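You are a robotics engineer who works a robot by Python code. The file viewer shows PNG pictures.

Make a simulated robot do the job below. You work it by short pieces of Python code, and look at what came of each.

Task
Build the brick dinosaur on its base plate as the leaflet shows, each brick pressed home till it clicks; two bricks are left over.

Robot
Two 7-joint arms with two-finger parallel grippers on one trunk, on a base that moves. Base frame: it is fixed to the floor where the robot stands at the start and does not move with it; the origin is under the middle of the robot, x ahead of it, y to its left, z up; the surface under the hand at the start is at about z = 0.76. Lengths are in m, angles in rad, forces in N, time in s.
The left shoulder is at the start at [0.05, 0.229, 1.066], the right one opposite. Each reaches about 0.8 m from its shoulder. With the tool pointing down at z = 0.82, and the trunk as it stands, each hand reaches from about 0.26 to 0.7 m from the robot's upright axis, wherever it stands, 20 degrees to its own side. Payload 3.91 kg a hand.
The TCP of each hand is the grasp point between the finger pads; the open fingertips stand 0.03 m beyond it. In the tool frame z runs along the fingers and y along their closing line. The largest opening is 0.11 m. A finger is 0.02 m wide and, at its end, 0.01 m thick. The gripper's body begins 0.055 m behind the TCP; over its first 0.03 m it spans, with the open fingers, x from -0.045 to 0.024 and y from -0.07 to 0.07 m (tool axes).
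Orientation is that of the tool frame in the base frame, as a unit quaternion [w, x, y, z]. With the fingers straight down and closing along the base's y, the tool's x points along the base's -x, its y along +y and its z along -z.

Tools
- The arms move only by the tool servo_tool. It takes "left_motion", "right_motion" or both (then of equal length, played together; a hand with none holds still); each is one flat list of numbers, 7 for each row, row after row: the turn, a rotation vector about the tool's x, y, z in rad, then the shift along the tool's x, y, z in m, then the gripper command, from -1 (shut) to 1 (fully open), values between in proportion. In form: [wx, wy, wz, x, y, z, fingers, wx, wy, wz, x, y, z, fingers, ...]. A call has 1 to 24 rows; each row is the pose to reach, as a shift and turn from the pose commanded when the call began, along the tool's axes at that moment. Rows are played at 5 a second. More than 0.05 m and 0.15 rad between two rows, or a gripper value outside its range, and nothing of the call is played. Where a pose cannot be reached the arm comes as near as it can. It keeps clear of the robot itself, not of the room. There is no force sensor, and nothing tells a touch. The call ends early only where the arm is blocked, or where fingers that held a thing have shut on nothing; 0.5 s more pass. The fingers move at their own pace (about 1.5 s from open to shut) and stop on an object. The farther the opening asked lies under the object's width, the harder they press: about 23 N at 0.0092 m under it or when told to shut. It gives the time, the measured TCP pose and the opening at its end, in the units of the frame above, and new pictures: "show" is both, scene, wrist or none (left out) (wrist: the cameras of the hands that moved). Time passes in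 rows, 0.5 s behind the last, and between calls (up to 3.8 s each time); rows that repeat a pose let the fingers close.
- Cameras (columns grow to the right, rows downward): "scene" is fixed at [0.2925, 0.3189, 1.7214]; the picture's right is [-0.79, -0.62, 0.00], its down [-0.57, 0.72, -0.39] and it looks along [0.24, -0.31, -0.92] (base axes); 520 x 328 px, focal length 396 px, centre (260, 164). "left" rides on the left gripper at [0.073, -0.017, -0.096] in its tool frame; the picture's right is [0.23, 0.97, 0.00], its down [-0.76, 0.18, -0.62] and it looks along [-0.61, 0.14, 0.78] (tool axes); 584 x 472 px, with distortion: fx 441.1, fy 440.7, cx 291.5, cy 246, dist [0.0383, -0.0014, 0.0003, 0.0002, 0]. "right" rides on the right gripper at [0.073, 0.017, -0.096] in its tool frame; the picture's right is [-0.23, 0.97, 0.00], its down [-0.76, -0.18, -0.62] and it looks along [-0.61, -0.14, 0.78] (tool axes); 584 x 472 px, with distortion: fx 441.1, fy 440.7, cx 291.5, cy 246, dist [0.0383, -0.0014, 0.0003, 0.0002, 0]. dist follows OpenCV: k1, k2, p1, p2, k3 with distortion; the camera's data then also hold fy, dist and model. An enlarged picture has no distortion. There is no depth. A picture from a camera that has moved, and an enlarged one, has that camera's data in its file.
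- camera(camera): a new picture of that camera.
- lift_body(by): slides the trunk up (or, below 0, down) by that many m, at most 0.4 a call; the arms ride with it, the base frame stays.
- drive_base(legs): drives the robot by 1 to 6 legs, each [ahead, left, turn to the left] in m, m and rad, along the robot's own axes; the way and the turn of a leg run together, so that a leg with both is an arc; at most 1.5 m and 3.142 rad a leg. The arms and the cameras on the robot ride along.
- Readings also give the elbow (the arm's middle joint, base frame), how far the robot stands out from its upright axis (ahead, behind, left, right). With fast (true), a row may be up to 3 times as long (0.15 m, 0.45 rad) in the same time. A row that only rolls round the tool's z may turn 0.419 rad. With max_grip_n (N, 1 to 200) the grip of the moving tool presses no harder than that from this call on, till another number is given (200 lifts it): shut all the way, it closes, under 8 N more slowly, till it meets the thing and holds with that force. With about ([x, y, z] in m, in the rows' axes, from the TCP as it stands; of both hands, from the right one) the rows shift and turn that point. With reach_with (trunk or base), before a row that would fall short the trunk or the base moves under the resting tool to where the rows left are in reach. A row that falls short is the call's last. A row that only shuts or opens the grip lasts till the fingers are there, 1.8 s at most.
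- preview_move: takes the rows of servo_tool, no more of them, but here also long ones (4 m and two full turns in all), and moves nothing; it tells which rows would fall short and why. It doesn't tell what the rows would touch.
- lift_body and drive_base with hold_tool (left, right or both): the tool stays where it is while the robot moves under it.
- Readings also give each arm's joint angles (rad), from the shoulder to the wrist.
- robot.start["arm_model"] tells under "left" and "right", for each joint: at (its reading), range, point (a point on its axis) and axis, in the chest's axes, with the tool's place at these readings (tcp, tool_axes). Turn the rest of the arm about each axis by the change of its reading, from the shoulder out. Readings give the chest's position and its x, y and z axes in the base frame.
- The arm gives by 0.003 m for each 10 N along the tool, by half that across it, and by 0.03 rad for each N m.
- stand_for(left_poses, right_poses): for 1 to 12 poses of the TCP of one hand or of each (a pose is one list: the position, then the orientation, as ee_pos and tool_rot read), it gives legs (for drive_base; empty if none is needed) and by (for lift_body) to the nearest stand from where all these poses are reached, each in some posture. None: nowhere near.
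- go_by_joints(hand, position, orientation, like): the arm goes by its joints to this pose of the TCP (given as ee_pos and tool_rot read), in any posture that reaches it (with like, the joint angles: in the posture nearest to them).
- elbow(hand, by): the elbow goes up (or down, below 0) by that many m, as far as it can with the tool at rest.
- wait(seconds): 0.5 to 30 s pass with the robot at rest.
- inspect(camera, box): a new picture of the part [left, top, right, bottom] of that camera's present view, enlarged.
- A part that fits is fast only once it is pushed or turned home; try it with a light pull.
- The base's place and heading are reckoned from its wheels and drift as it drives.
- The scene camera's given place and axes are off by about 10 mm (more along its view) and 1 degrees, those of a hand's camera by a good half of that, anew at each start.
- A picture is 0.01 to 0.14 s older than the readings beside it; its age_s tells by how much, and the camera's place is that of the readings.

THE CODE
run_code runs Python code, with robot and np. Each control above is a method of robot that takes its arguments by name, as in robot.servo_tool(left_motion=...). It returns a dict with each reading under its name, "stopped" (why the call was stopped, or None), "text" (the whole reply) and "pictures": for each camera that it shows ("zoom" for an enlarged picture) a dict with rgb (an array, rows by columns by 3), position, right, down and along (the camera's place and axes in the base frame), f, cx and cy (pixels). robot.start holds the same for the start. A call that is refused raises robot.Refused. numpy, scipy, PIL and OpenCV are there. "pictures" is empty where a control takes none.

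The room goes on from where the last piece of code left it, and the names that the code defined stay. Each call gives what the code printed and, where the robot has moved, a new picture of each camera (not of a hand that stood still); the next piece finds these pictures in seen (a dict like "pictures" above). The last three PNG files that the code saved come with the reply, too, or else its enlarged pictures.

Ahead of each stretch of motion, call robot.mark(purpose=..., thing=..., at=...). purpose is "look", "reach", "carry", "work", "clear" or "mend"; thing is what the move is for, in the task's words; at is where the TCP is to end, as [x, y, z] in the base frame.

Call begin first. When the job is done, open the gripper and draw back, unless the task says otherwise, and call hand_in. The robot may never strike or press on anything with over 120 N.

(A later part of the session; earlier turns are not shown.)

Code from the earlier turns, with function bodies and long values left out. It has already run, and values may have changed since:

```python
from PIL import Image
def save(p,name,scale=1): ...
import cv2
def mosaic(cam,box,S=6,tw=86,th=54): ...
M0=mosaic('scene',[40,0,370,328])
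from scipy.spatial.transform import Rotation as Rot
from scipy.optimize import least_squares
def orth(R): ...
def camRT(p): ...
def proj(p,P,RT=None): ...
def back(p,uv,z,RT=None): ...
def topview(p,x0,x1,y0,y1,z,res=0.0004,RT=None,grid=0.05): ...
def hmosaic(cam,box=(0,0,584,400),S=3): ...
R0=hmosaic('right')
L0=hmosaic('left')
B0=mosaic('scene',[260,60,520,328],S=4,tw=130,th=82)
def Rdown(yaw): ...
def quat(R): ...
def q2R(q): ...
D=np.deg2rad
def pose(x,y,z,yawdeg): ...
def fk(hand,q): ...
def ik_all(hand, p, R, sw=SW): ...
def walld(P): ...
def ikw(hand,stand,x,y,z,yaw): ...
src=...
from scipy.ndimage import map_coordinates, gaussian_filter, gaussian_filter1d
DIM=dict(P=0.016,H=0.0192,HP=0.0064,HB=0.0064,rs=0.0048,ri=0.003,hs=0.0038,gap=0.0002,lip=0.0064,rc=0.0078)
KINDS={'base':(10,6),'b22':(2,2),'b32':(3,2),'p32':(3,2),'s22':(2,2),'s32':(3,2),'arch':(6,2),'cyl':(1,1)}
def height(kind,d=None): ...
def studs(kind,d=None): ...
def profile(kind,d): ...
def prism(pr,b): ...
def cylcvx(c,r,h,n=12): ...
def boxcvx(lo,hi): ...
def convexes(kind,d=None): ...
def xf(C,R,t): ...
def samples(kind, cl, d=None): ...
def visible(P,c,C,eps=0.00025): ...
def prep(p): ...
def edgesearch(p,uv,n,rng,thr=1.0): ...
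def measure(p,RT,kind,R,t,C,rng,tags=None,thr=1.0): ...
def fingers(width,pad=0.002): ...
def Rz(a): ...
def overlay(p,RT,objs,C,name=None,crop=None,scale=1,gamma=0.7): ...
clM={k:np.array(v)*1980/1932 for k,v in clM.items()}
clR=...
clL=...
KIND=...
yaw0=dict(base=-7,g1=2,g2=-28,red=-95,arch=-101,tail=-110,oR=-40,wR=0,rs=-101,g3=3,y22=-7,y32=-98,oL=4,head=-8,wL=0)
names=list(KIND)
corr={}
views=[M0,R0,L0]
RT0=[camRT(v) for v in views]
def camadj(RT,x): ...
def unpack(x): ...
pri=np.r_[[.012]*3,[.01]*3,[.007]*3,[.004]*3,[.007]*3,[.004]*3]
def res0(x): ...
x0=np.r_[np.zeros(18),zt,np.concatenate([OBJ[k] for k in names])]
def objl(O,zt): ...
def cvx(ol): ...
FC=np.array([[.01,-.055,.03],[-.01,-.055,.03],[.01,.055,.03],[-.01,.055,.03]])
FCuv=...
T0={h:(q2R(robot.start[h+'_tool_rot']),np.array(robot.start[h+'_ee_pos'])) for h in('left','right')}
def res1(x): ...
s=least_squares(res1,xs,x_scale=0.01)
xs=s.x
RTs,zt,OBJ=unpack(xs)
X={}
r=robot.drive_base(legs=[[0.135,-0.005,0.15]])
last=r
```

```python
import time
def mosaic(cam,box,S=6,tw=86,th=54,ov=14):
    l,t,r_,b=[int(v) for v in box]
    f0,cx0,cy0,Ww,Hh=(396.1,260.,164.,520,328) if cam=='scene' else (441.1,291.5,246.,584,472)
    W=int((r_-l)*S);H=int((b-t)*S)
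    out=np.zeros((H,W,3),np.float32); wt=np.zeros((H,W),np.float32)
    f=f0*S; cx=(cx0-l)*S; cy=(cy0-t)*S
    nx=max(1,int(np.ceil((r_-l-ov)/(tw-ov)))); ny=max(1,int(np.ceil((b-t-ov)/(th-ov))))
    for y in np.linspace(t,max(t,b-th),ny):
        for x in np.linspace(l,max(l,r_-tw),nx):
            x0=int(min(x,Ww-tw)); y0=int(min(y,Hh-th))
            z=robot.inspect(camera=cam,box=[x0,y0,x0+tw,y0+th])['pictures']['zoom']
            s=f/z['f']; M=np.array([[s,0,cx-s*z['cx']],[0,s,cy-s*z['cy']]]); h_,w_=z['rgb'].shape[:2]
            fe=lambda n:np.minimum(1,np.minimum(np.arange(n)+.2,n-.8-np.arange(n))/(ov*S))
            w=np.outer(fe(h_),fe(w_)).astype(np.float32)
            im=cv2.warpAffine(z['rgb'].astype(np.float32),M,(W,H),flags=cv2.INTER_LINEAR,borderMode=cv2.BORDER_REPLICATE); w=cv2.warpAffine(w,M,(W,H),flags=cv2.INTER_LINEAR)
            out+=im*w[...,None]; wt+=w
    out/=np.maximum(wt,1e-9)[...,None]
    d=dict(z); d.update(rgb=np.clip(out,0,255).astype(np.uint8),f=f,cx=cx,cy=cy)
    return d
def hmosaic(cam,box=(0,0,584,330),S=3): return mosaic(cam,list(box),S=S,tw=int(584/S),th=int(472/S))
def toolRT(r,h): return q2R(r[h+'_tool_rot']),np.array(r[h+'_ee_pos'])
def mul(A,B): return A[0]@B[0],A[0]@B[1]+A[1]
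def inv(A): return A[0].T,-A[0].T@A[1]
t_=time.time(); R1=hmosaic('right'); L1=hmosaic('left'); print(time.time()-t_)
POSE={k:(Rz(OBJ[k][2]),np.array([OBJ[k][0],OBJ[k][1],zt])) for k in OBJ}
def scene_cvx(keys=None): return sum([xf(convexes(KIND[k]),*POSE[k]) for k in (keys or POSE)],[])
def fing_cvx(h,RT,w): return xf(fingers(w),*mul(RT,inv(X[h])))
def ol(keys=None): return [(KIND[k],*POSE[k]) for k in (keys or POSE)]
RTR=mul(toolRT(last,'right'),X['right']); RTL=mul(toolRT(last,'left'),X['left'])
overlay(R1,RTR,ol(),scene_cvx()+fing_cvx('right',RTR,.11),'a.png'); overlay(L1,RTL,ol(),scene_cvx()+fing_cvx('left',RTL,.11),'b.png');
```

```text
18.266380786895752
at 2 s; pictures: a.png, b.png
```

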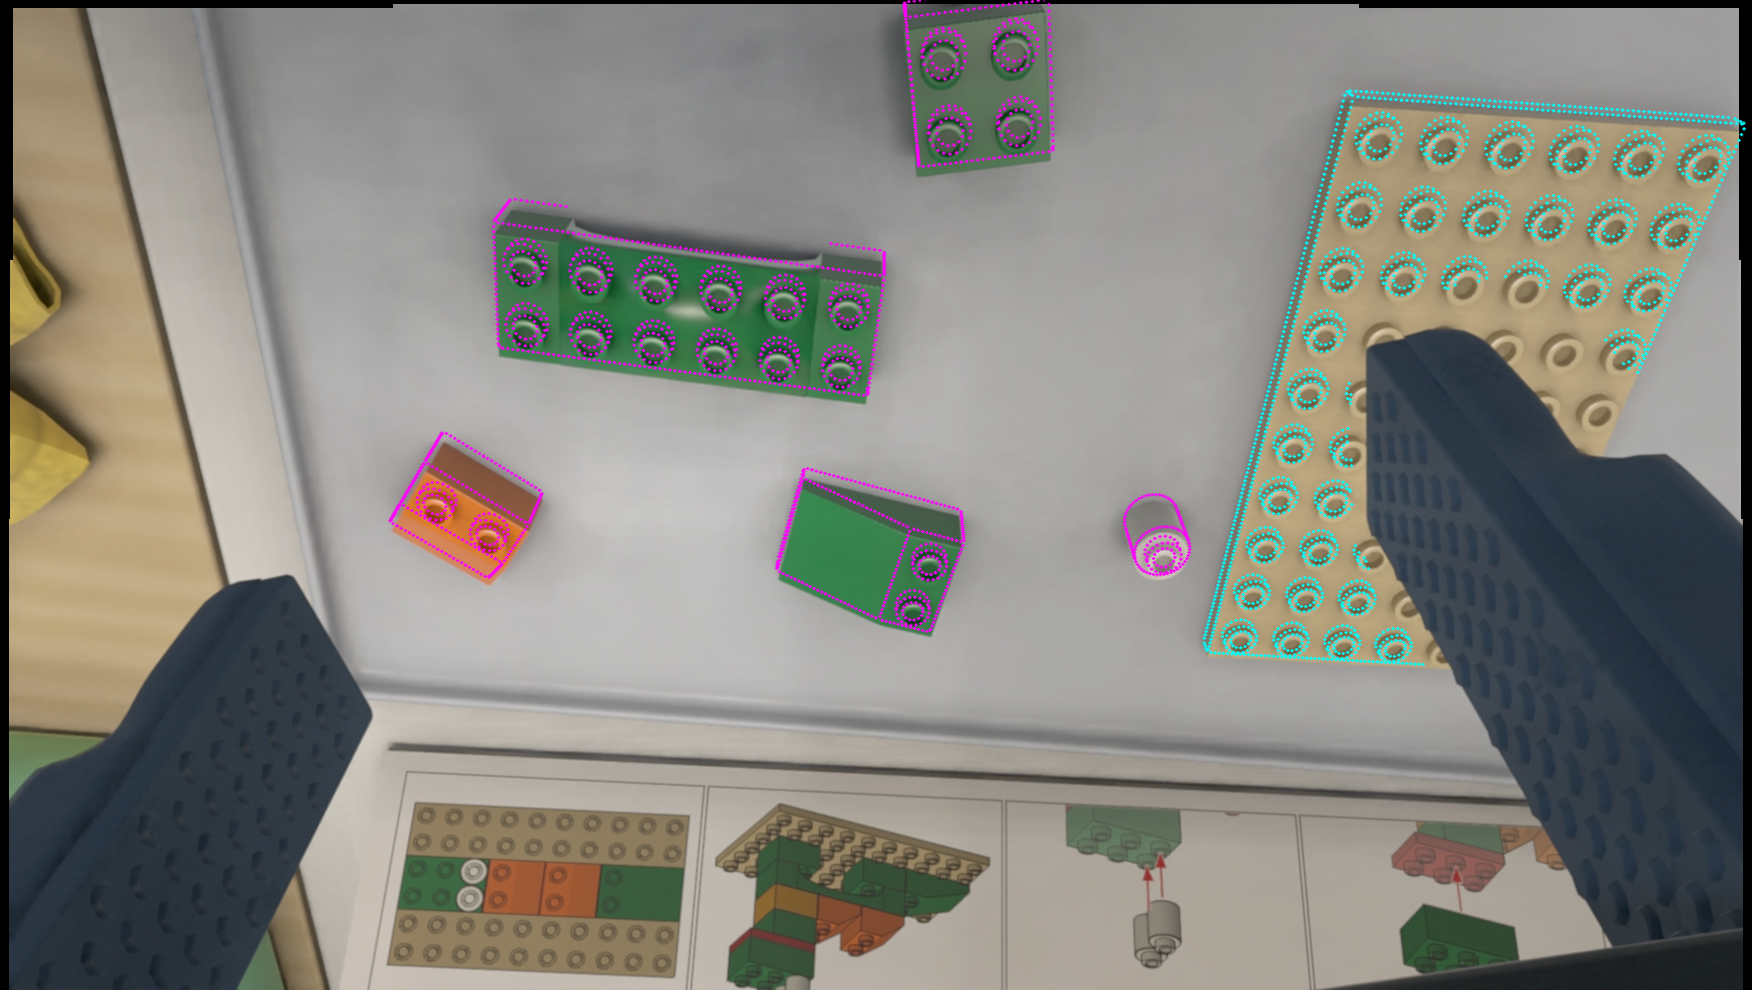

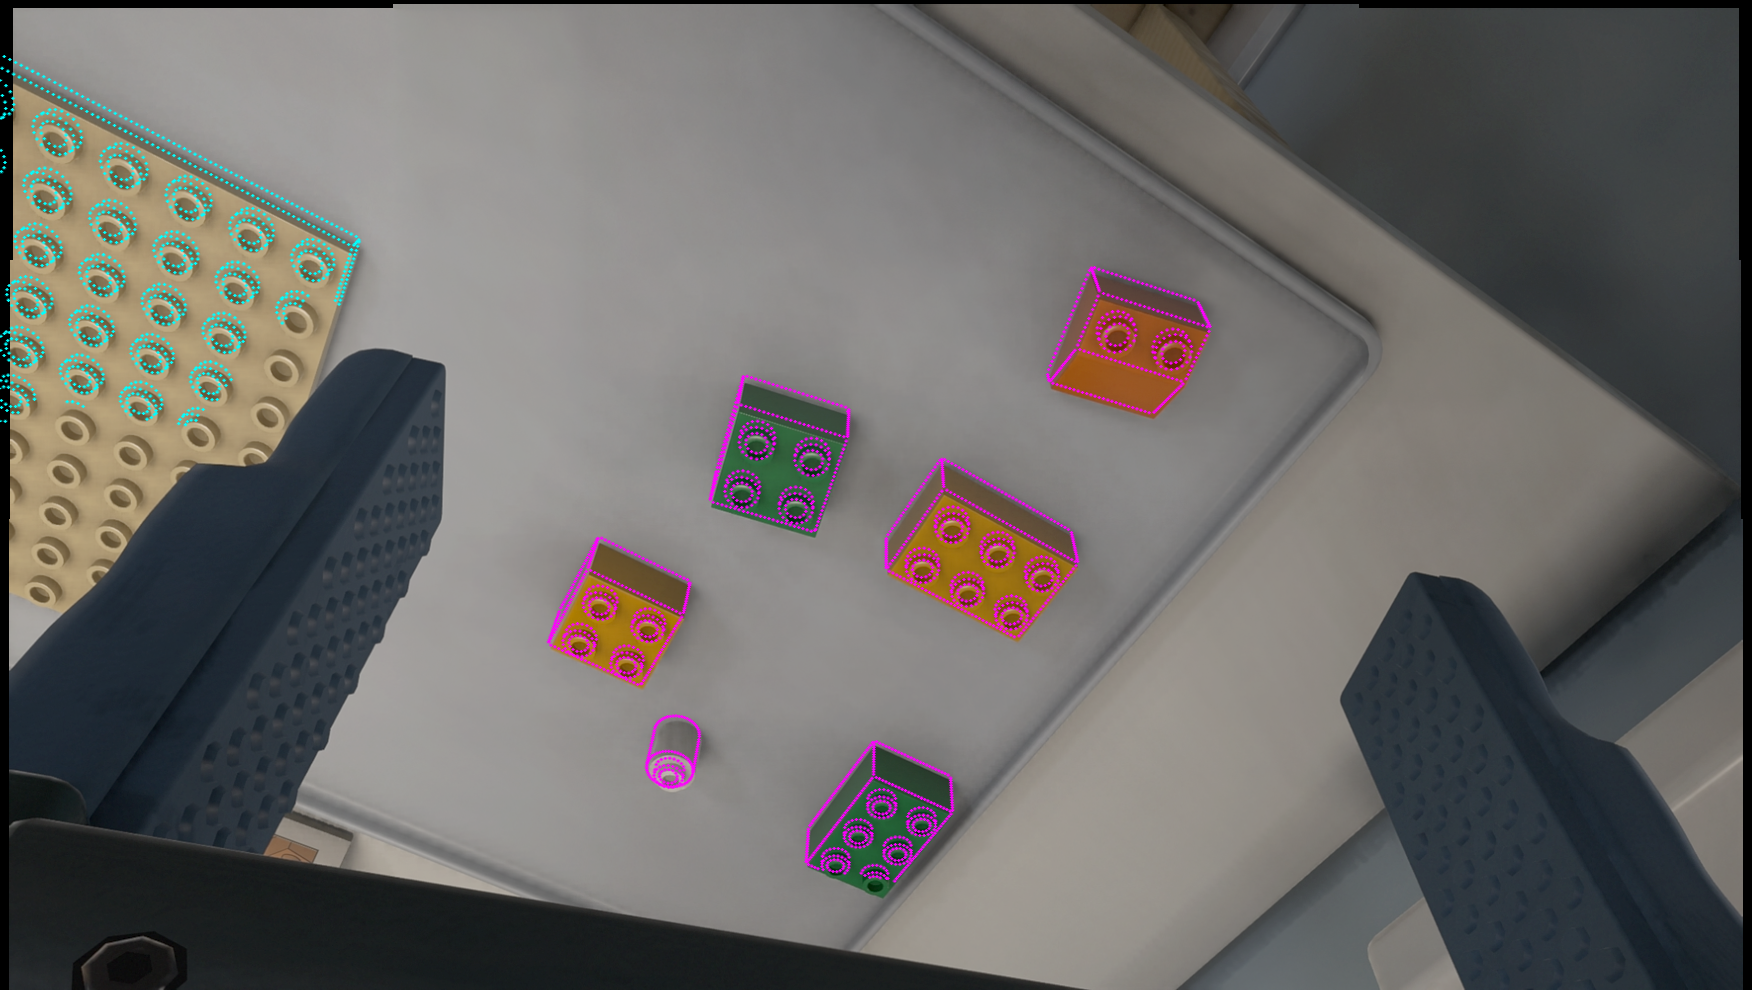

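```python
def coarse_shift(p,RT,objs,C,rng=30):
    # best image shift of the model's edges
    im=prep(p); gx=cv2.Sobel(im,cv2.CV_32F,1,0); gy=cv2.Sobel(im,cv2.CV_32F,0,1); UV=[];N=[]
    for kind,R,t in objs:
        P,T,G=samples(kind,R.T@(RT[1]-t)); Pw=P@R.T+t; uv=proj(p,Pw,RT); H,W=im.shape[:2]
        k=(uv[:,0]>rng+20)&(uv[:,0]<W-rng-20)&(uv[:,1]>rng+20)&(uv[:,1]<H-rng-20)&(((Pw-RT[1])@RT[0])[:,2]>.02)
        k[k]=visible(Pw[k],RT[1],C)
        tv=proj(p,Pw[k]+1e-4*T[k]@R.T,RT)-uv[k]; tv/=np.linalg.norm(tv,axis=1,keepdims=True); UV.append(uv[k]); N.append(np.c_[-tv[:,1],tv[:,0]])
    UV=np.round(np.concatenate(UV)).astype(int); N=np.concatenate(N); acc=np.zeros((2*rng+1,2*rng+1))
    for (u,v),n in list(zip(UV,N))[::max(1,len(UV)//900)]:
        sl=np.s_[v-rng:v+rng+1,u-rng:u+rng+1]; acc+=np.sqrt(np.linalg.norm(gx[sl]*n[0]+gy[sl]*n[1],axis=2))
    acc=gaussian_filter(acc,1.5); v,u=np.unravel_index(acc.argmax(),acc.shape); return np.array([u-rng,v-rng])
def fitcam(p,RT,keys,C,rngs=(8,5,4,3,3),coarse=25,verbose=True):
    ctr=None
    if coarse:
        sh=coarse_shift(p,RT,ol(keys),C,coarse); dist=(RT[1][2]-zt-.01)/0.85
        RT=(RT[0],RT[1]-RT[0][:,:2]@sh*dist/p['f'])
    for it,rng in enumerate(rngs):
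        Ms=[(k,measure(p,RT,KIND[k],*POSE[k],C,rng,tags=(0,4,1) if rng>6 else None)) for k in keys]; Ms=[(k,m) for k,m in Ms if m]
        Pw=np.concatenate([m['P']@POSE[k][0].T+POSE[k][1] for k,m in Ms]); n,uv,w=[np.concatenate([m[q] for k,m in Ms]) for q in('n','uv','w')]
        f=lambda x:((proj(p,Pw,camadj(RT,x))-uv)*n).sum(1)*w
        s=least_squares(f,np.zeros(6),loss='cauchy',f_scale=max(0.7,rng/4),x_scale=[5,5,5,1,1,1]); RT=camadj(RT,s.x)
    if verbose: print('fitcam n',len(w),'med',np.median(abs(s.fun)).round(2),'shift',sh if coarse else '')
    return RT
RTR=fitcam(R1,RTR,names,scene_cvx()+fing_cvx('right',RTR,.11)); RTL=fitcam(L1,RTL,names,scene_cvx()+fing_cvx('left',RTL,.11))
V=[dict(p=M0,RT=RTs[0],h=None),dict(p=R0,RT=RTs[1],h='right',r=robot.start,stand=0),dict(p=L0,RT=RTs[2],h='left',r=robot.start,stand=0),dict(p=R1,RT=RTR,h='right',r=last,stand=1),dict(p=L1,RT=RTL,h='left',r=last,stand=1)]
def bundle(V,dk=('H','HP','HB','rs','ri','hs','gap','lip','rc'),rng=3,free=None):
    free=[k for k in names if k!='base'] if free is None else free; C0=scene_cvx(); Ms=[]
    for i,v in enumerate(V):
        C=C0+(fing_cvx(v['h'],v['RT'],v['r'][v['h']+'_width']) if v['h'] else [])
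        for k in v.get('keys',names):
            m=measure(v['p'],v['RT'],KIND[k],*POSE[k],C,rng)
            if m is None: continue
            m['J']=np.stack([(samples(KIND[k],m['cl'],{**DIM,q:DIM[q]+1e-5})[0][m['idx']]-m['P'])/1e-5 for q in dk],-1) if dk else np.zeros((len(m['P']),3,0)); Ms.append((i,k,m))
    nv=6*len(V); no=nv+3*len(free)
    def pz(x,k):
        if k not in free: return POSE[k]
        o=x[nv+3*free.index(k):][:3]; return Rz(o[2]*(KIND[k]!='cyl'))@POSE[k][0],POSE[k][1]+[o[0],o[1],0]
    def f(x):
        cs=[camadj(v['RT'],x[6*i:6*i+6]) for i,v in enumerate(V)]; ps={k:pz(x,k) for k in names}
        return np.concatenate([((proj(V[i]['p'],(m['P']+m['J']@x[no:])@ps[k][0].T+ps[k][1],cs[i])-m['uv'])*m['n']).sum(1)*m['w'] for i,k,m in Ms]+[x*30])
    s=least_squares(f,np.zeros(no+len(dk)),loss='cauchy',f_scale=0.7,x_scale=1e-3,max_nfev=12)
    for i,v in enumerate(V): v['RT']=camadj(v['RT'],s.x[6*i:6*i+6])
    for k in free: POSE[k]=pz(s.x,k)
    for q,dv in zip(dk,s.x[no:]): DIM[q]+=dv
    print(len(s.fun),np.median(abs(s.fun)).round(3),{k:round(v*1e3,2) for k,v in DIM.items()})
for i in range(3): bundle(V)
for v in V[1:]:
    E=mul(v['RT'],inv(X[v['h']])); T=toolRT(v['r'],v['h']); print(v['h'],(E[1]-T[1])*1e3,Rot.from_matrix(E[0]@T[0].T).as_rotvec())
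overlay(R1,V[3]['RT'],ol(),scene_cvx()+fing_cvx('right',RTR,.11),'a.png',crop=[740,0,1752,700],scale=1.8); robot.camera(camera='scene');
```

```text
fitcam n 3844 med 0.56 shift [-2  8]
fitcam n 3399 med 0.52 shift [1 6]
20995 0.211 {'P': 16.0, 'H': np.float64(18.81), 'HP': np.float64(6.39), 'HB': np.float64(6.22), 'rs': np.float64(4.57), 'ri': np.float64(2.89), 'hs': np.float64(4.13), 'gap': np.float64(0.29), 'lip': np.float64(6.64), 'rc': np.float64(7.73)}
21008 0.199 {'P': 16.0, 'H': np.float64(18.8), 'HP': np.float64(6.42), 'HB': np.float64(6.21), 'rs': np.float64(4.56), 'ri': np.float64(2.9), 'hs': np.float64(4.17), 'gap': np.float64(0.3), 'lip': np.float64(6.64), 'rc': np.float64(7.74)}
21012 0.198 {'P': 16.0, 'H': np.float64(18.8), 'HP': np.float64(6.42), 'HB': np.float64(6.21), 'rs': np.float64(4.56), 'ri': np.float64(2.9), 'hs': np.float64(4.17), 'gap': np.float64(0.3), 'lip': np.float64(6.65), 'rc': np.float64(7.74)}
right [-1.07997  0.72701 -1.34734] [-0.00257 -0.00386 -0.00118]
left [-1.55793  1.06658 -0.41295] [-0.00278 -0.00313 -0.00166]
right [-3.85882  1.27456 -0.61601] [-0.00248 -0.00642 -0.00385]
left [-2.49416  0.31902 -0.74963] [-0.00224 -0.00317 -0.00316]
at 2 s; pictures: a.png
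```

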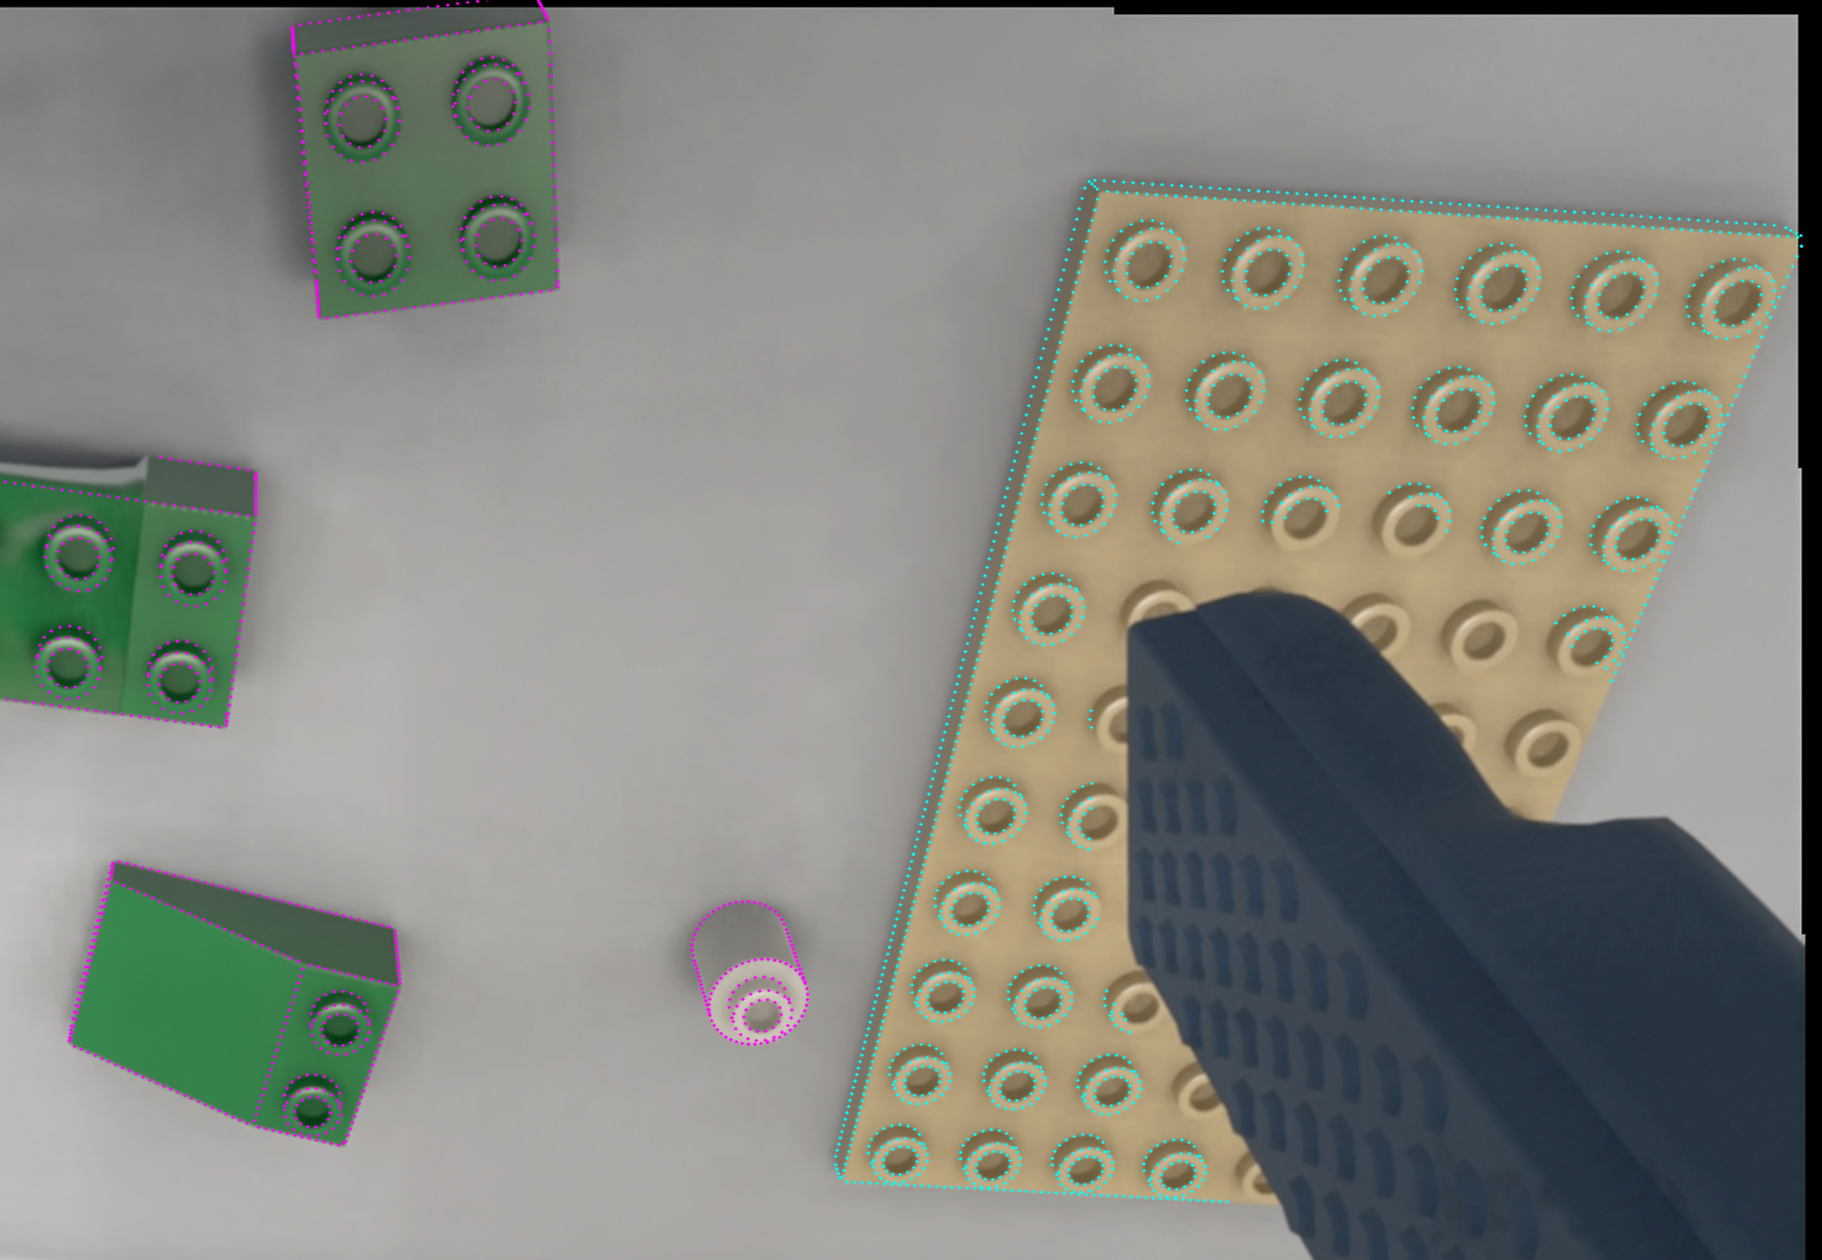

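```python
HE=[dict(h=v['h'],RT=v['RT'],T=toolRT(v['r'],v['h']),stand=v['stand']) for v in V[1:]]
CAL=dict(B=(np.eye(3),np.zeros(3)))
PC=np.array([0.65,0.117,zt])
def handeye(verbose=True,update=True):
    X0=dict(X)
    def un(x):
        Xs={'left':camadj(X0['left'],x[:6]),'right':camadj(X0['right'],x[6:12])}
        Bs=[(Rz(x[14+3*i]),PC-Rz(x[14+3*i])@PC+[x[12+3*i],x[13+3*i],x[18]]) for i in(0,1)]
        return Xs,Bs
    def f(x):
        Xs,Bs=un(x); r=[]
        for e in HE:
            RT=(e['RT'][0],PC+(e['RT'][1]-PC)*(1+x[19]))
            E=mul(Bs[e['stand']],mul(RT,inv(Xs[e['h']]))); r+= [(E[1]-e['T'][1])/0.0005,Rot.from_matrix(E[0]@e['T'][0].T).as_rotvec()/0.0015]
        for h in('left','right'): r.append((proj(R0,FC*[1+x[20],1+x[21],1],Xs[h])-FCuv[h]).ravel()/2.5)
        r.append([x[19]/0.002,x[20]/0.1,x[21]/0.004])
        return np.concatenate(r)
    s=least_squares(f,np.zeros(22),x_scale=1e-3); Xs,Bs=un(s.x)
    if update: X.update(Xs); CAL['B']=Bs[1]
    if verbose:
        sd=np.sqrt(np.diag(np.linalg.inv(s.jac.T@s.jac)))
        print('dX',(s.x[:12]*1e3).round(1),'\nsd',(sd[:12]*1e3).round(1),'\nB',(s.x[12:19]*1e3).round(1),'scale',s.x[19:].round(4))
        print('rms',np.sqrt((s.fun[:6*len(HE)].reshape(-1,6)**2).mean(0)).round(2),'last',s.fun[6*len(HE)-6:6*len(HE)].round(1),'fing',(s.fun[-19:-3]*2.5).round(1))
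handeye()
# ---- motion
CMD={h:(Rdown(0.1507),np.array(last[h+'_ee_pos'])) for h in('left','right')}; GRIP={'left':0.11,'right':0.11}
LOG=[]
def play(left=None,right=None,preview=False,**kw):
    # rows: lists of (R,p,width) in the base frame
    global last
    seq={h:list(v) for h,v in(('left',left),('right',right)) if v}; n=max(len(v) for v in seq.values()); assert n<=24,n
    args={}
    for h,v in seq.items():
        v+= [v[-1]]*(n-len(v)); R0_,p0=CMD[h]
        args[h+'_motion']=[float(a) for R,p,w in v for a in(*Rot.from_matrix(R0_.T@R).as_rotvec(),*(R0_.T@(p-p0)),np.clip(2*w/0.11-1,-1,1))]
    pv=robot.preview_move(**args)['text']
    if preview or 'every row is in reach' not in pv:
        print('PREVIEW',pv)
        if preview: return
        raise RuntimeError('not in reach')
    r=robot.servo_tool(**args,**kw); last=r
    for h,v in seq.items():
        CMD[h]=(v[-1][0],v[-1][1].copy()); GRIP[h]=v[-1][2]; T=toolRT(r,h); LOG.append((h,CMD[h],r))
        print(h,'t',r['t'],'rows',n,'read-cmd mm',((T[1]-CMD[h][1])*1e3).round(1),'mrad',(Rot.from_matrix(T[0]@CMD[h][0].T).as_rotvec()*1e3).round(1),'w',r[h+'_width'],'q',r[h+'_joint angles'],'elbow',r[h+'_elbow'],'chest z',r['chest position'][2], ('wall %.3f'%walld(r['left_elbow'])))
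    if r['stopped']: print('STOPPED',r['text']); raise RuntimeError('stopped')
    return r
def path(start,pts,Rend=None,w0=None,w1=None,v=0.042,rturn=(0,1),rgrip=(0,1),blend=0.04,n=None,wmax=0.142,a0=0.012,a1=0.008):
    # smooth path from start=(R,p) through corner points; returns rows
    R0_,p0=start; Rend=R0_ if Rend is None else Rend; P=[np.array(p0,float)]+[np.array(q,float) for q in pts]; w1=w0 if w1 is None else w1
    C=[P[0]]
    for i in range(1,len(P)-1):
        la=np.linalg.norm(P[i]-P[i-1]); lb=np.linalg.norm(P[i+1]-P[i])
        A=P[i]+(P[i-1]-P[i])/la*min(blend,la*.5); B=P[i]+(P[i+1]-P[i])/lb*min(blend,lb*.5)
        C+=[(1-u)**2*A+2*u*(1-u)*P[i]+u*u*B for u in np.linspace(0,1,15)]
    C=np.array(C+[P[-1]]); S=np.r_[0,np.cumsum(np.linalg.norm(np.diff(C,axis=0),axis=1))]; Lp=max(S[-1],1e-6)
    rv=Rot.from_matrix(Rend@R0_.T).as_rotvec(); ang=np.linalg.norm(rv)
    s=np.linspace(0,Lp,801); ramp=lambda u,ab:np.clip((u-ab[0])/(ab[1]-ab[0]),0,1); fr=ramp(s/Lp,rturn); sm=(s[1:]+s[:-1])/2
    vel=np.minimum(v,np.minimum(np.sqrt(2*a0*sm)+1e-4,np.sqrt(2*a1*(Lp-sm))+1e-4)); dt=np.maximum(np.diff(s)/vel,np.diff(fr)*ang/wmax); tt=np.r_[0,np.cumsum(dt)]
    n=n or max(1,int(np.ceil(tt[-1]))); rows=[]
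    for u in np.interp(np.arange(1,n+1)/n*tt[-1],tt,s):
        rows.append((Rot.from_rotvec(rv*ramp(u/Lp,rturn)).as_matrix()@R0_,np.array([np.interp(u,S,C[:,k]) for k in range(3)]),w0+(w1-w0)*ramp(u/Lp,rgrip)))
    return rows
UP=np.array([0,0,1.]); FLIP=np.diag([-1.,1,-1])
def grasp_pose(k,tip=0.007,dx=0,turn=0):
    R,t=mul(CAL['B'],POSE[k]); return R@Rz(turn)@FLIP, t+R@[dx,0,0.03+tip]
G=grasp_pose('g1'); print(G[1])
robot.mark(purpose='reach',thing='green 2x2 brick',at=G[1].tolist())
play(right=path(CMD['right'],[G[1]+0.03*UP],G[0],0.11,0.054,rturn=(0,.8),rgrip=(0,.7)));
```

```text
dX [ 2.8 -3.   1.2  0.3  0.5  0.2  3.  -4.9  1.6  0.4  0.5  0.5] 
sd [1.  1.1 1.5 0.4 0.3 0.6 1.  1.1 1.5 0.3 0.2 0.5] 
B [ 1.5 -0.8 -0.3  3.3 -0.3  2.4  0.5] scale [ 0.0007 -0.0403  0.0008]
rms [0.46 0.74 0.65 0.17 0.52 0.29] last [ 0.5 -0.9 -0.   0.1  0.1  0.3] fing [ 0.7  0.2  0.4  1.1 -0.6 -0.1 -0.1 -1.7 -0.9 -0.5 -0.2  0.3  0.2  0.4  0.5  0.3]
[ 0.55775 -0.00865  0.7984 ]
right t 3.6 rows 9 read-cmd mm [ 0.1  1.5 -0.1] mrad [-2.  -2.   3.5] w 0.0533 q [1.532, 0.51, -1.672, 1.861, -1.641, 1.466, -1.677] elbow [0.5191, -0.3048, 1.0495] chest z 1.0644 wall 0.113
at 4 s; pictures: scene, right
```

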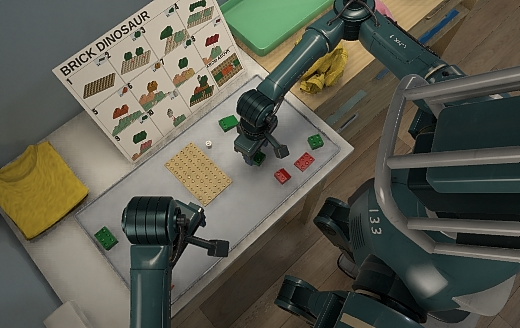

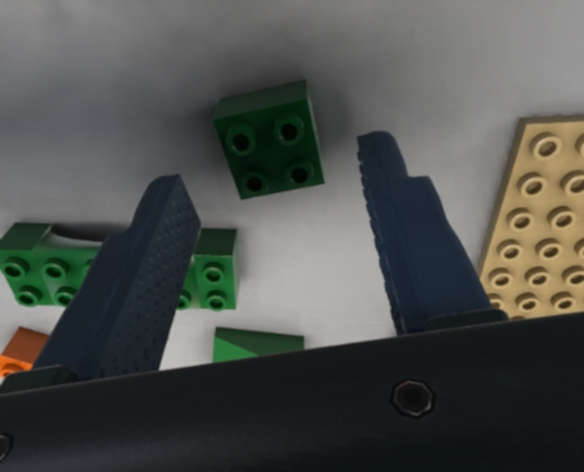

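```python
def locate(h,keys=None,held=None,add=True,name='a.png',S=3,coarse=25,p=None):
    p=p or hmosaic(h,S=S); keys=keys or [k for k in POSE]; w=last[h+'_width']
    RT=mul(inv(CAL['B']),mul(toolRT(last,h),X[h]))
    def occ(RT):
        C=scene_cvx(keys)+fing_cvx(h,RT,w)
        if held: C+=xf(convexes(KIND[held[0]]),*mul(RT,held[1]))
        return C
    RT=fitcam(p,RT,keys,occ(RT),coarse=coarse,rngs=(10,7,5)); RT=fitcam(p,RT,keys,occ(RT),coarse=0,rngs=(5,4,4))
    T=toolRT(last,h); E=mul(CAL['B'],mul(RT,inv(X[h])))
    print('seen-read mm',((E[1]-T[1])*1e3).round(2),'mrad',(Rot.from_matrix(E[0]@T[0].T).as_rotvec()*1e3).round(1),'| seen-cmd',((E[1]-CMD[h][1])*1e3).round(2),(Rot.from_matrix(E[0]@CMD[h][0].T).as_rotvec()*1e3).round(1))
    if add: HE.append(dict(h=h,RT=RT,T=T,stand=1,cmd=CMD[h],r=last))
    if name: overlay(p,RT,ol(keys),occ(RT),name,gamma=0.6)
    return p,RT
p,RT=locate('right'); V.append(dict(p=p,RT=RT,h='right',r=last,stand=1)); handeye()
E=mul(RT,inv(X['right'])); b=mul(inv(E),POSE['g1']); print('brick in tool',b[1]*1e3,Rot.from_matrix(b[0]@FLIP).as_rotvec())
print(proj(p,FC*[.96,0.0533/0.11,1],X['right']))
```

```text
fitcam n 906 med 0.37 shift [ 0 -8]
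fitcam n 933 med 0.35 shift 
seen-read mm [ 0.97 -0.1   0.34] mrad [ 0.3 -0.2 -1.3] | seen-cmd [1.02 1.36 0.24] [-1.7 -2.3  2.1]
dX [ 0.  -0.   0.3 -0.   0.1  0.1 -0.1 -0.1  0.7 -0.   0.   0. ] 
sd [1.  1.1 1.5 0.4 0.3 0.6 0.9 0.9 1.4 0.3 0.2 0.5] 
B [ 1.7 -0.9 -0.6  3.1 -0.3  2.1  0.2] scale [ 0.001  -0.0408  0.0004]
rms [0.73 0.67 0.67 0.17 0.47 0.44] last [ 1.1 -0.2  0.6  0.1 -0.1 -0.6] fing [ 0.4  0.4  0.2  1.3 -0.7 -0.1 -0.1 -1.6 -0.9 -0.3 -0.1  0.5  0.1 -0.1  0.5 -0.1]
brick in tool [ 1.19158 -1.1947  67.2864 ] [-0.00183  0.00213  0.00277]
[[ 544.19995  519.32139]
 [ 609.43896  669.34132]
 [1063.88214  409.76838]
 [1089.50544  577.24654]]
at 4 s; pictures: a.png
```

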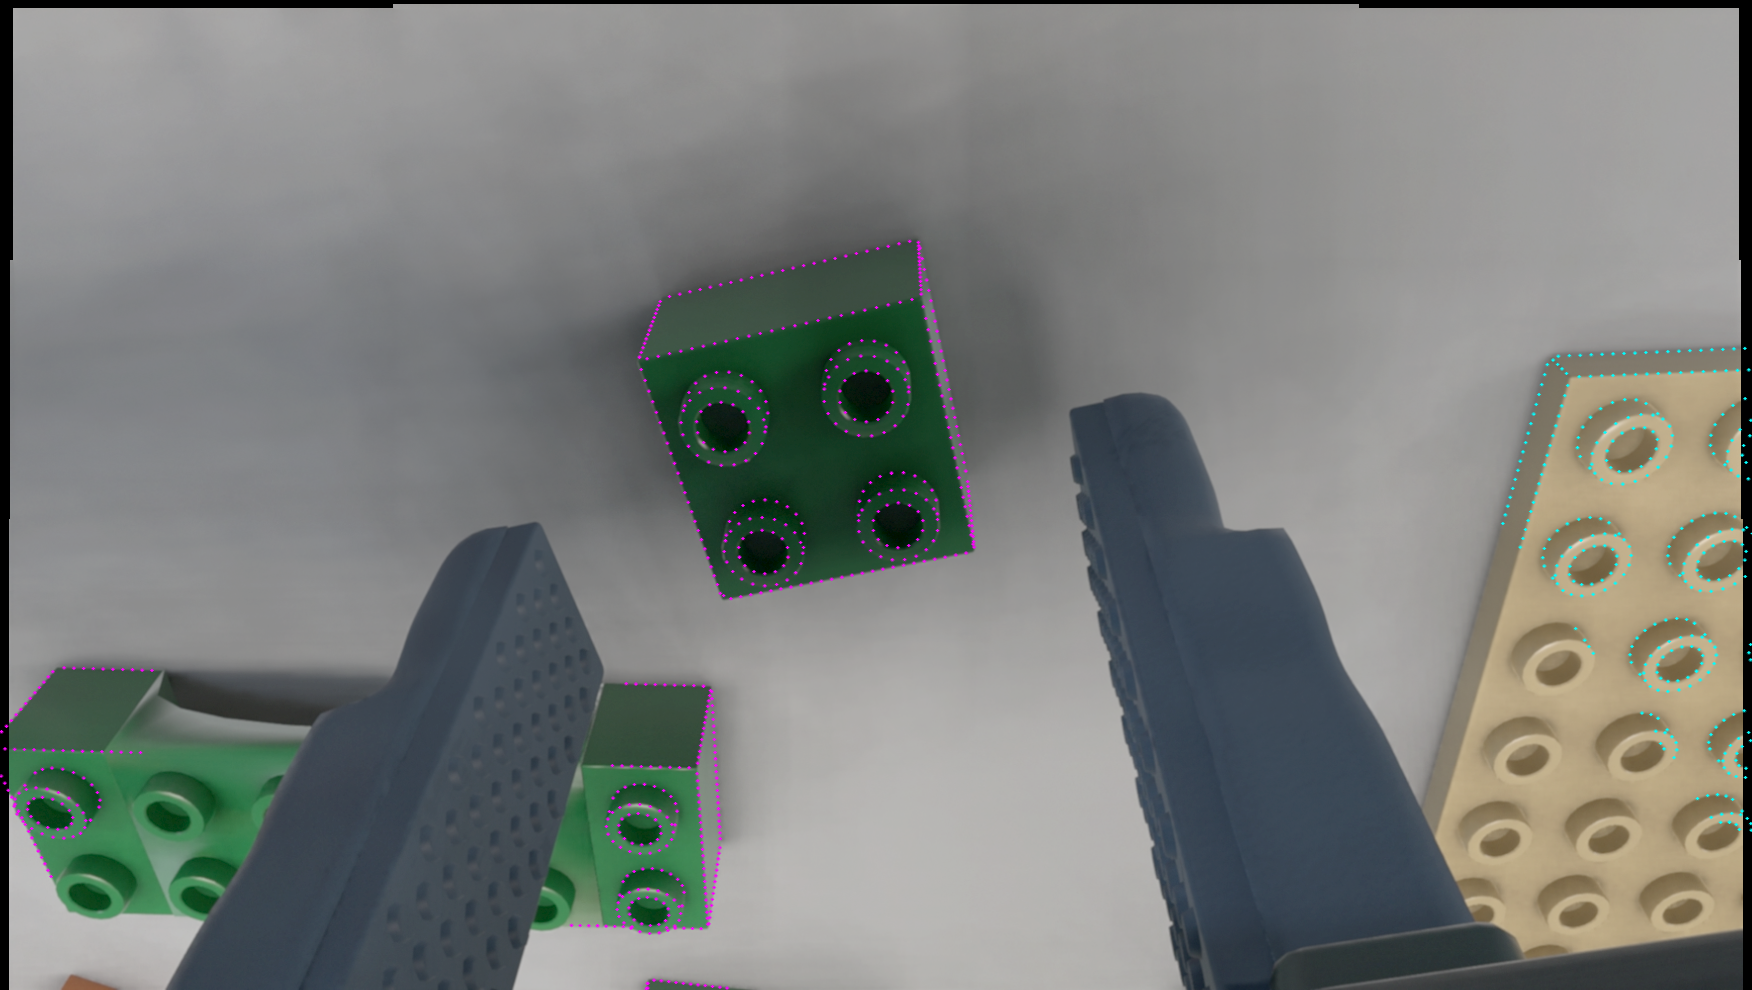

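```python
def toward(h,RT,Td): return mul(CMD[h],mul(inv(mul(RT,inv(X[h]))),Td))
def gmap(k,tip=0.007,dx=0,turn=0):
    R,t=POSE[k]; return R@Rz(turn)@FLIP, t+R@[dx,0,0.03+tip]
Tc=toward('right',RT,gmap('g1'))
robot.mark(purpose='reach',thing='green 2x2 brick',at=Tc[1].tolist())
rows=path(CMD['right'],[Tc[1]],Tc[0],0.054,0.046)+[(Tc[0],Tc[1],0.0)]
play(right=rows);
```

```text
right t 5.4 rows 5 read-cmd mm [0.5 1.1 1.1] mrad [ 4.2 -0.1 -1.8] w 0.0308 q [1.477, 0.511, -1.703, 1.847, -1.696, 1.417, -1.681] elbow [0.5203, -0.3026, 1.0377] chest z 1.0644 wall 0.113
at 5 s; pictures: scene, right
```

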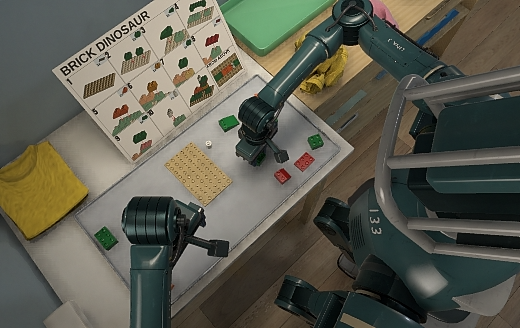

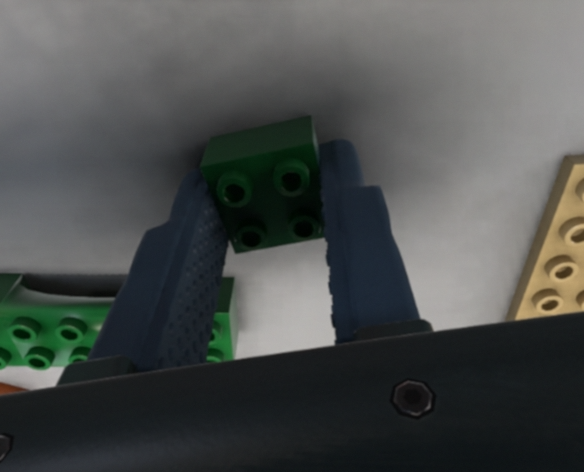

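```python
HELD={}
def fitheld(h,k,B,p=None,name='b.png',extraC=None,sig=0.02,rngs=(14,9,6,4,4),tags=None):
    # B: brick pose in the tool frame (first guess)
    kind=KIND[k]; RT=X[h]; w=last[h+'_width']
    P=samples(kind,np.array([1,0,1.]))[0]; uv=proj(dict(f=441.1,cx=291.5,cy=246.),P@B[0].T+B[1],RT); c=(uv.min(0)+uv.max(0))/2; hw=max((np.ptp(uv[:,0])/2+16),(np.ptp(uv[:,1])/2+16)*584/472,70)
    if p is None:
        box=[max(0,c[0]-hw),max(0,c[1]-hw*472/584),c[0]+hw,c[1]+hw*472/584]
        p=robot.inspect(camera=h,box=[int(v) for v in box])['pictures']['zoom'] if hw<115 else hmosaic(h,box)
    Rp=B[0].copy()
    for rng in rngs:
        C=xf(convexes(kind),*B)+fingers(w+0.0005)+(extraC or []); m=measure(p,RT,kind,*B,C,rng,tags=(0,4) if rng>8 else tags)
        Cw=B[1]+B[0]@[0,0,height(kind)]
        def ap(x):
            dR=Rot.from_rotvec(x[:3]).as_matrix(); return dR@B[0],Cw+dR@(B[1]-Cw)+x[3:]
        def f(x):
            b=ap(x); return np.r_[((proj(p,m['P']@b[0].T+b[1],RT)-m['uv'])*m['n']).sum(1)*m['w'],np.tile(Rot.from_matrix(b[0]@Rp.T).as_rotvec()/sig*0.5,16)]
        s=least_squares(f,np.zeros(6),loss='cauchy',f_scale=max(.8,rng/4),x_scale=[50,50,50,1,1,1]); B=ap(s.x)
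    print('held',k,'n',len(m['w']),'/',m['nvis'],'med',np.median(abs(s.fun[:-48])).round(2),'pos',(B[1]*1e3).round(2),'drot mrad',(Rot.from_matrix(B[0]@Rp.T).as_rotvec()*1e3).round(1))
    if name: overlay(p,RT,[(kind,*B)],C,name,scale=1000/p['rgb'].shape[1],gamma=0.55)
    return B
Bh=fitheld('right','g1',mul(inv(gmap('g1')),POSE['g1'])); HELD['right']=('g1',Bh); POSE0=dict(POSE); del POSE['g1']
p,RT=locate('right',held=('g1',mul(inv(X['right']),Bh)),add=False)
b=mul(mul(RT,inv(X['right'])),Bh); print((b[1]-POSE0['g1'][1])*1e3,Rot.from_matrix(b[0]@POSE0['g1'][0].T).as_rotvec())
```

```text
held g1 n 287 / 287 med 0.47 pos [ 0.54 -0.38 36.43] drot mrad [5.1 1.1 0.1]
fitcam n 255 med 0.34 shift [9 3]
fitcam n 226 med 0.26 shift 
seen-read mm [ 0.64 -0.45 -1.08] mrad [-1.   1.5  1.9] | seen-cmd [1.15 0.62 0.01] [3.3 1.5 0.1]
[-0.33507 -0.98182  0.52308] [-0.00015  0.00454 -0.00247]
at 5 s; pictures: b.png, a.png
```

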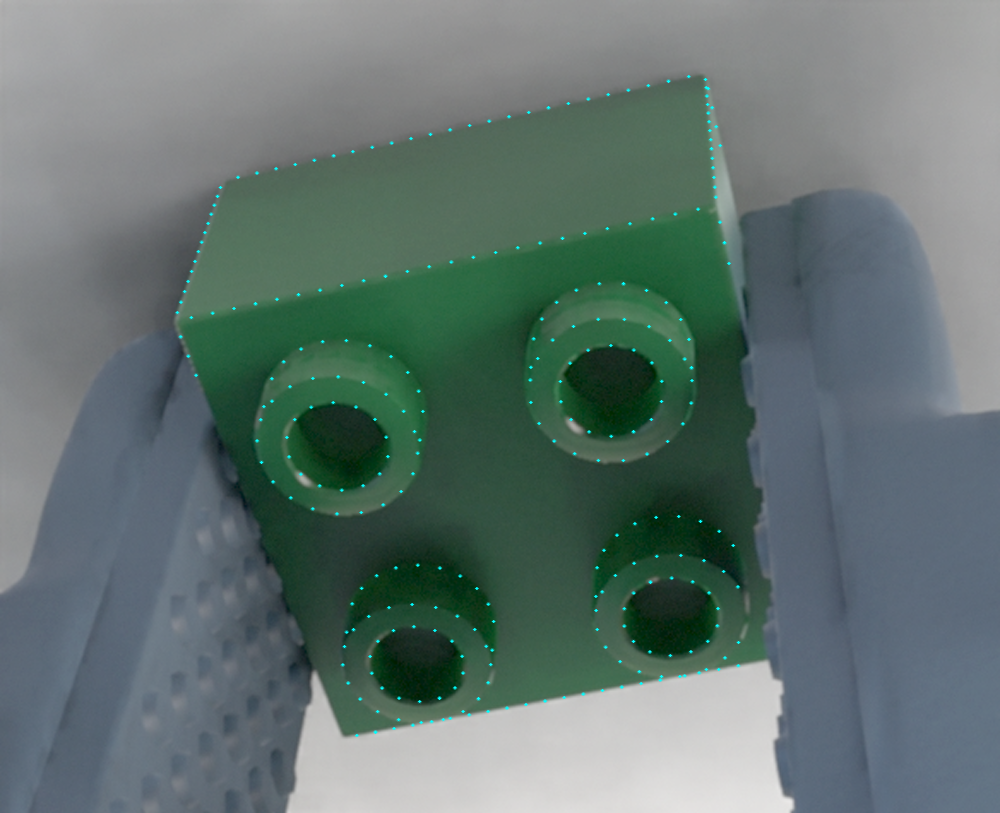

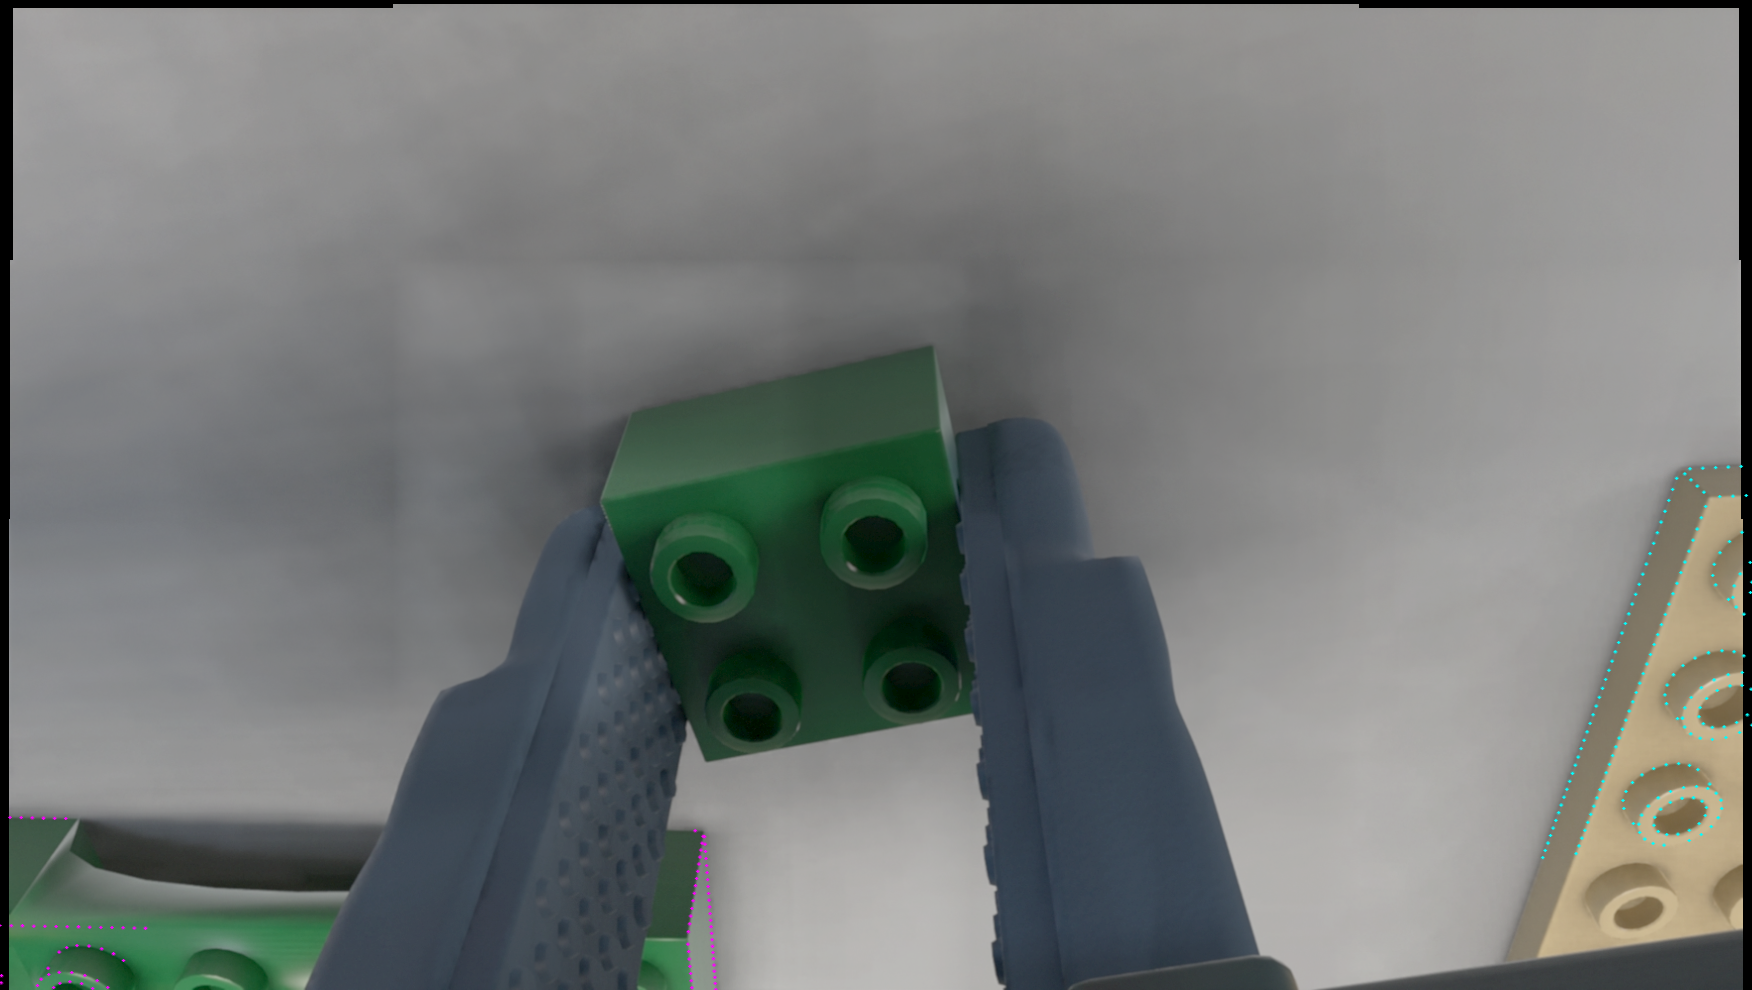

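```python
def fitdims(p,RT,kind,B,C,dk=('H','rs','ri','hs','gap'),rng=4):
    m=measure(p,RT,kind,*B,C,rng); J=np.stack([(samples(kind,m['cl'],{**DIM,q:DIM[q]+1e-5})[0][m['idx']]-m['P'])/1e-5 for q in dk],-1)
    def f(x):
        b=camadj(B,x); return ((proj(p,(m['P']+J@x[6:])@b[0].T+b[1],RT)-m['uv'])*m['n']).sum(1)*m['w']
    s=least_squares(f,np.zeros(6+len(dk)),loss='cauchy',f_scale=.8,x_scale=[50]*3+[1]*(3+len(dk)))
    print('med',np.median(abs(s.fun)).round(2),'dpose',(s.x[:6]*1e3).round(2),{q:round(float(DIM[q]+v)*1e3,2) for q,v in zip(dk,s.x[6:])})
pz=robot.inspect(camera='right',box=[170,100,370,262])['pictures']['zoom']
C=xf(convexes('b22'),*Bh)+fingers(.0313)
fitdims(pz,X['right'],'b22',Bh,C); fitdims(p,X['right'],'b22',Bh,C)
p6=hmosaic('right',(185,100,345,268),S=6); fitdims(p6,X['right'],'b22',Bh,C,rng=6)
fitdims(V[5]['p'],V[5]['RT'],'b22',POSE0['g1'],xf(convexes('b22'),*POSE0['g1']))
```

```text
med 0.21 dpose [ 0.26 -3.61 -0.8  -0.35 -0.1   0.6 ] {'H': 18.83, 'rs': 4.63, 'ri': 2.87, 'hs': 4.39, 'gap': 0.22}
med 0.23 dpose [-0.39 -2.29 -1.07 -0.28 -0.06  0.46] {'H': 18.81, 'rs': 4.63, 'ri': 2.88, 'hs': 4.36, 'gap': 0.23}
med 0.34 dpose [-1.22 -5.53 -1.08 -0.43 -0.05  1.09] {'H': 19.33, 'rs': 4.63, 'ri': 2.9, 'hs': 4.35, 'gap': 0.21}
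med 0.24 dpose [ 2.96 -3.48  0.5   0.26 -0.02 -0.99] {'H': 19.29, 'rs': 4.63, 'ri': 2.88, 'hs': 4.46, 'gap': 0.23}
at 5 s; pictures: 163_zoom.png, 164_zoom.png, 165_zoom.png
```

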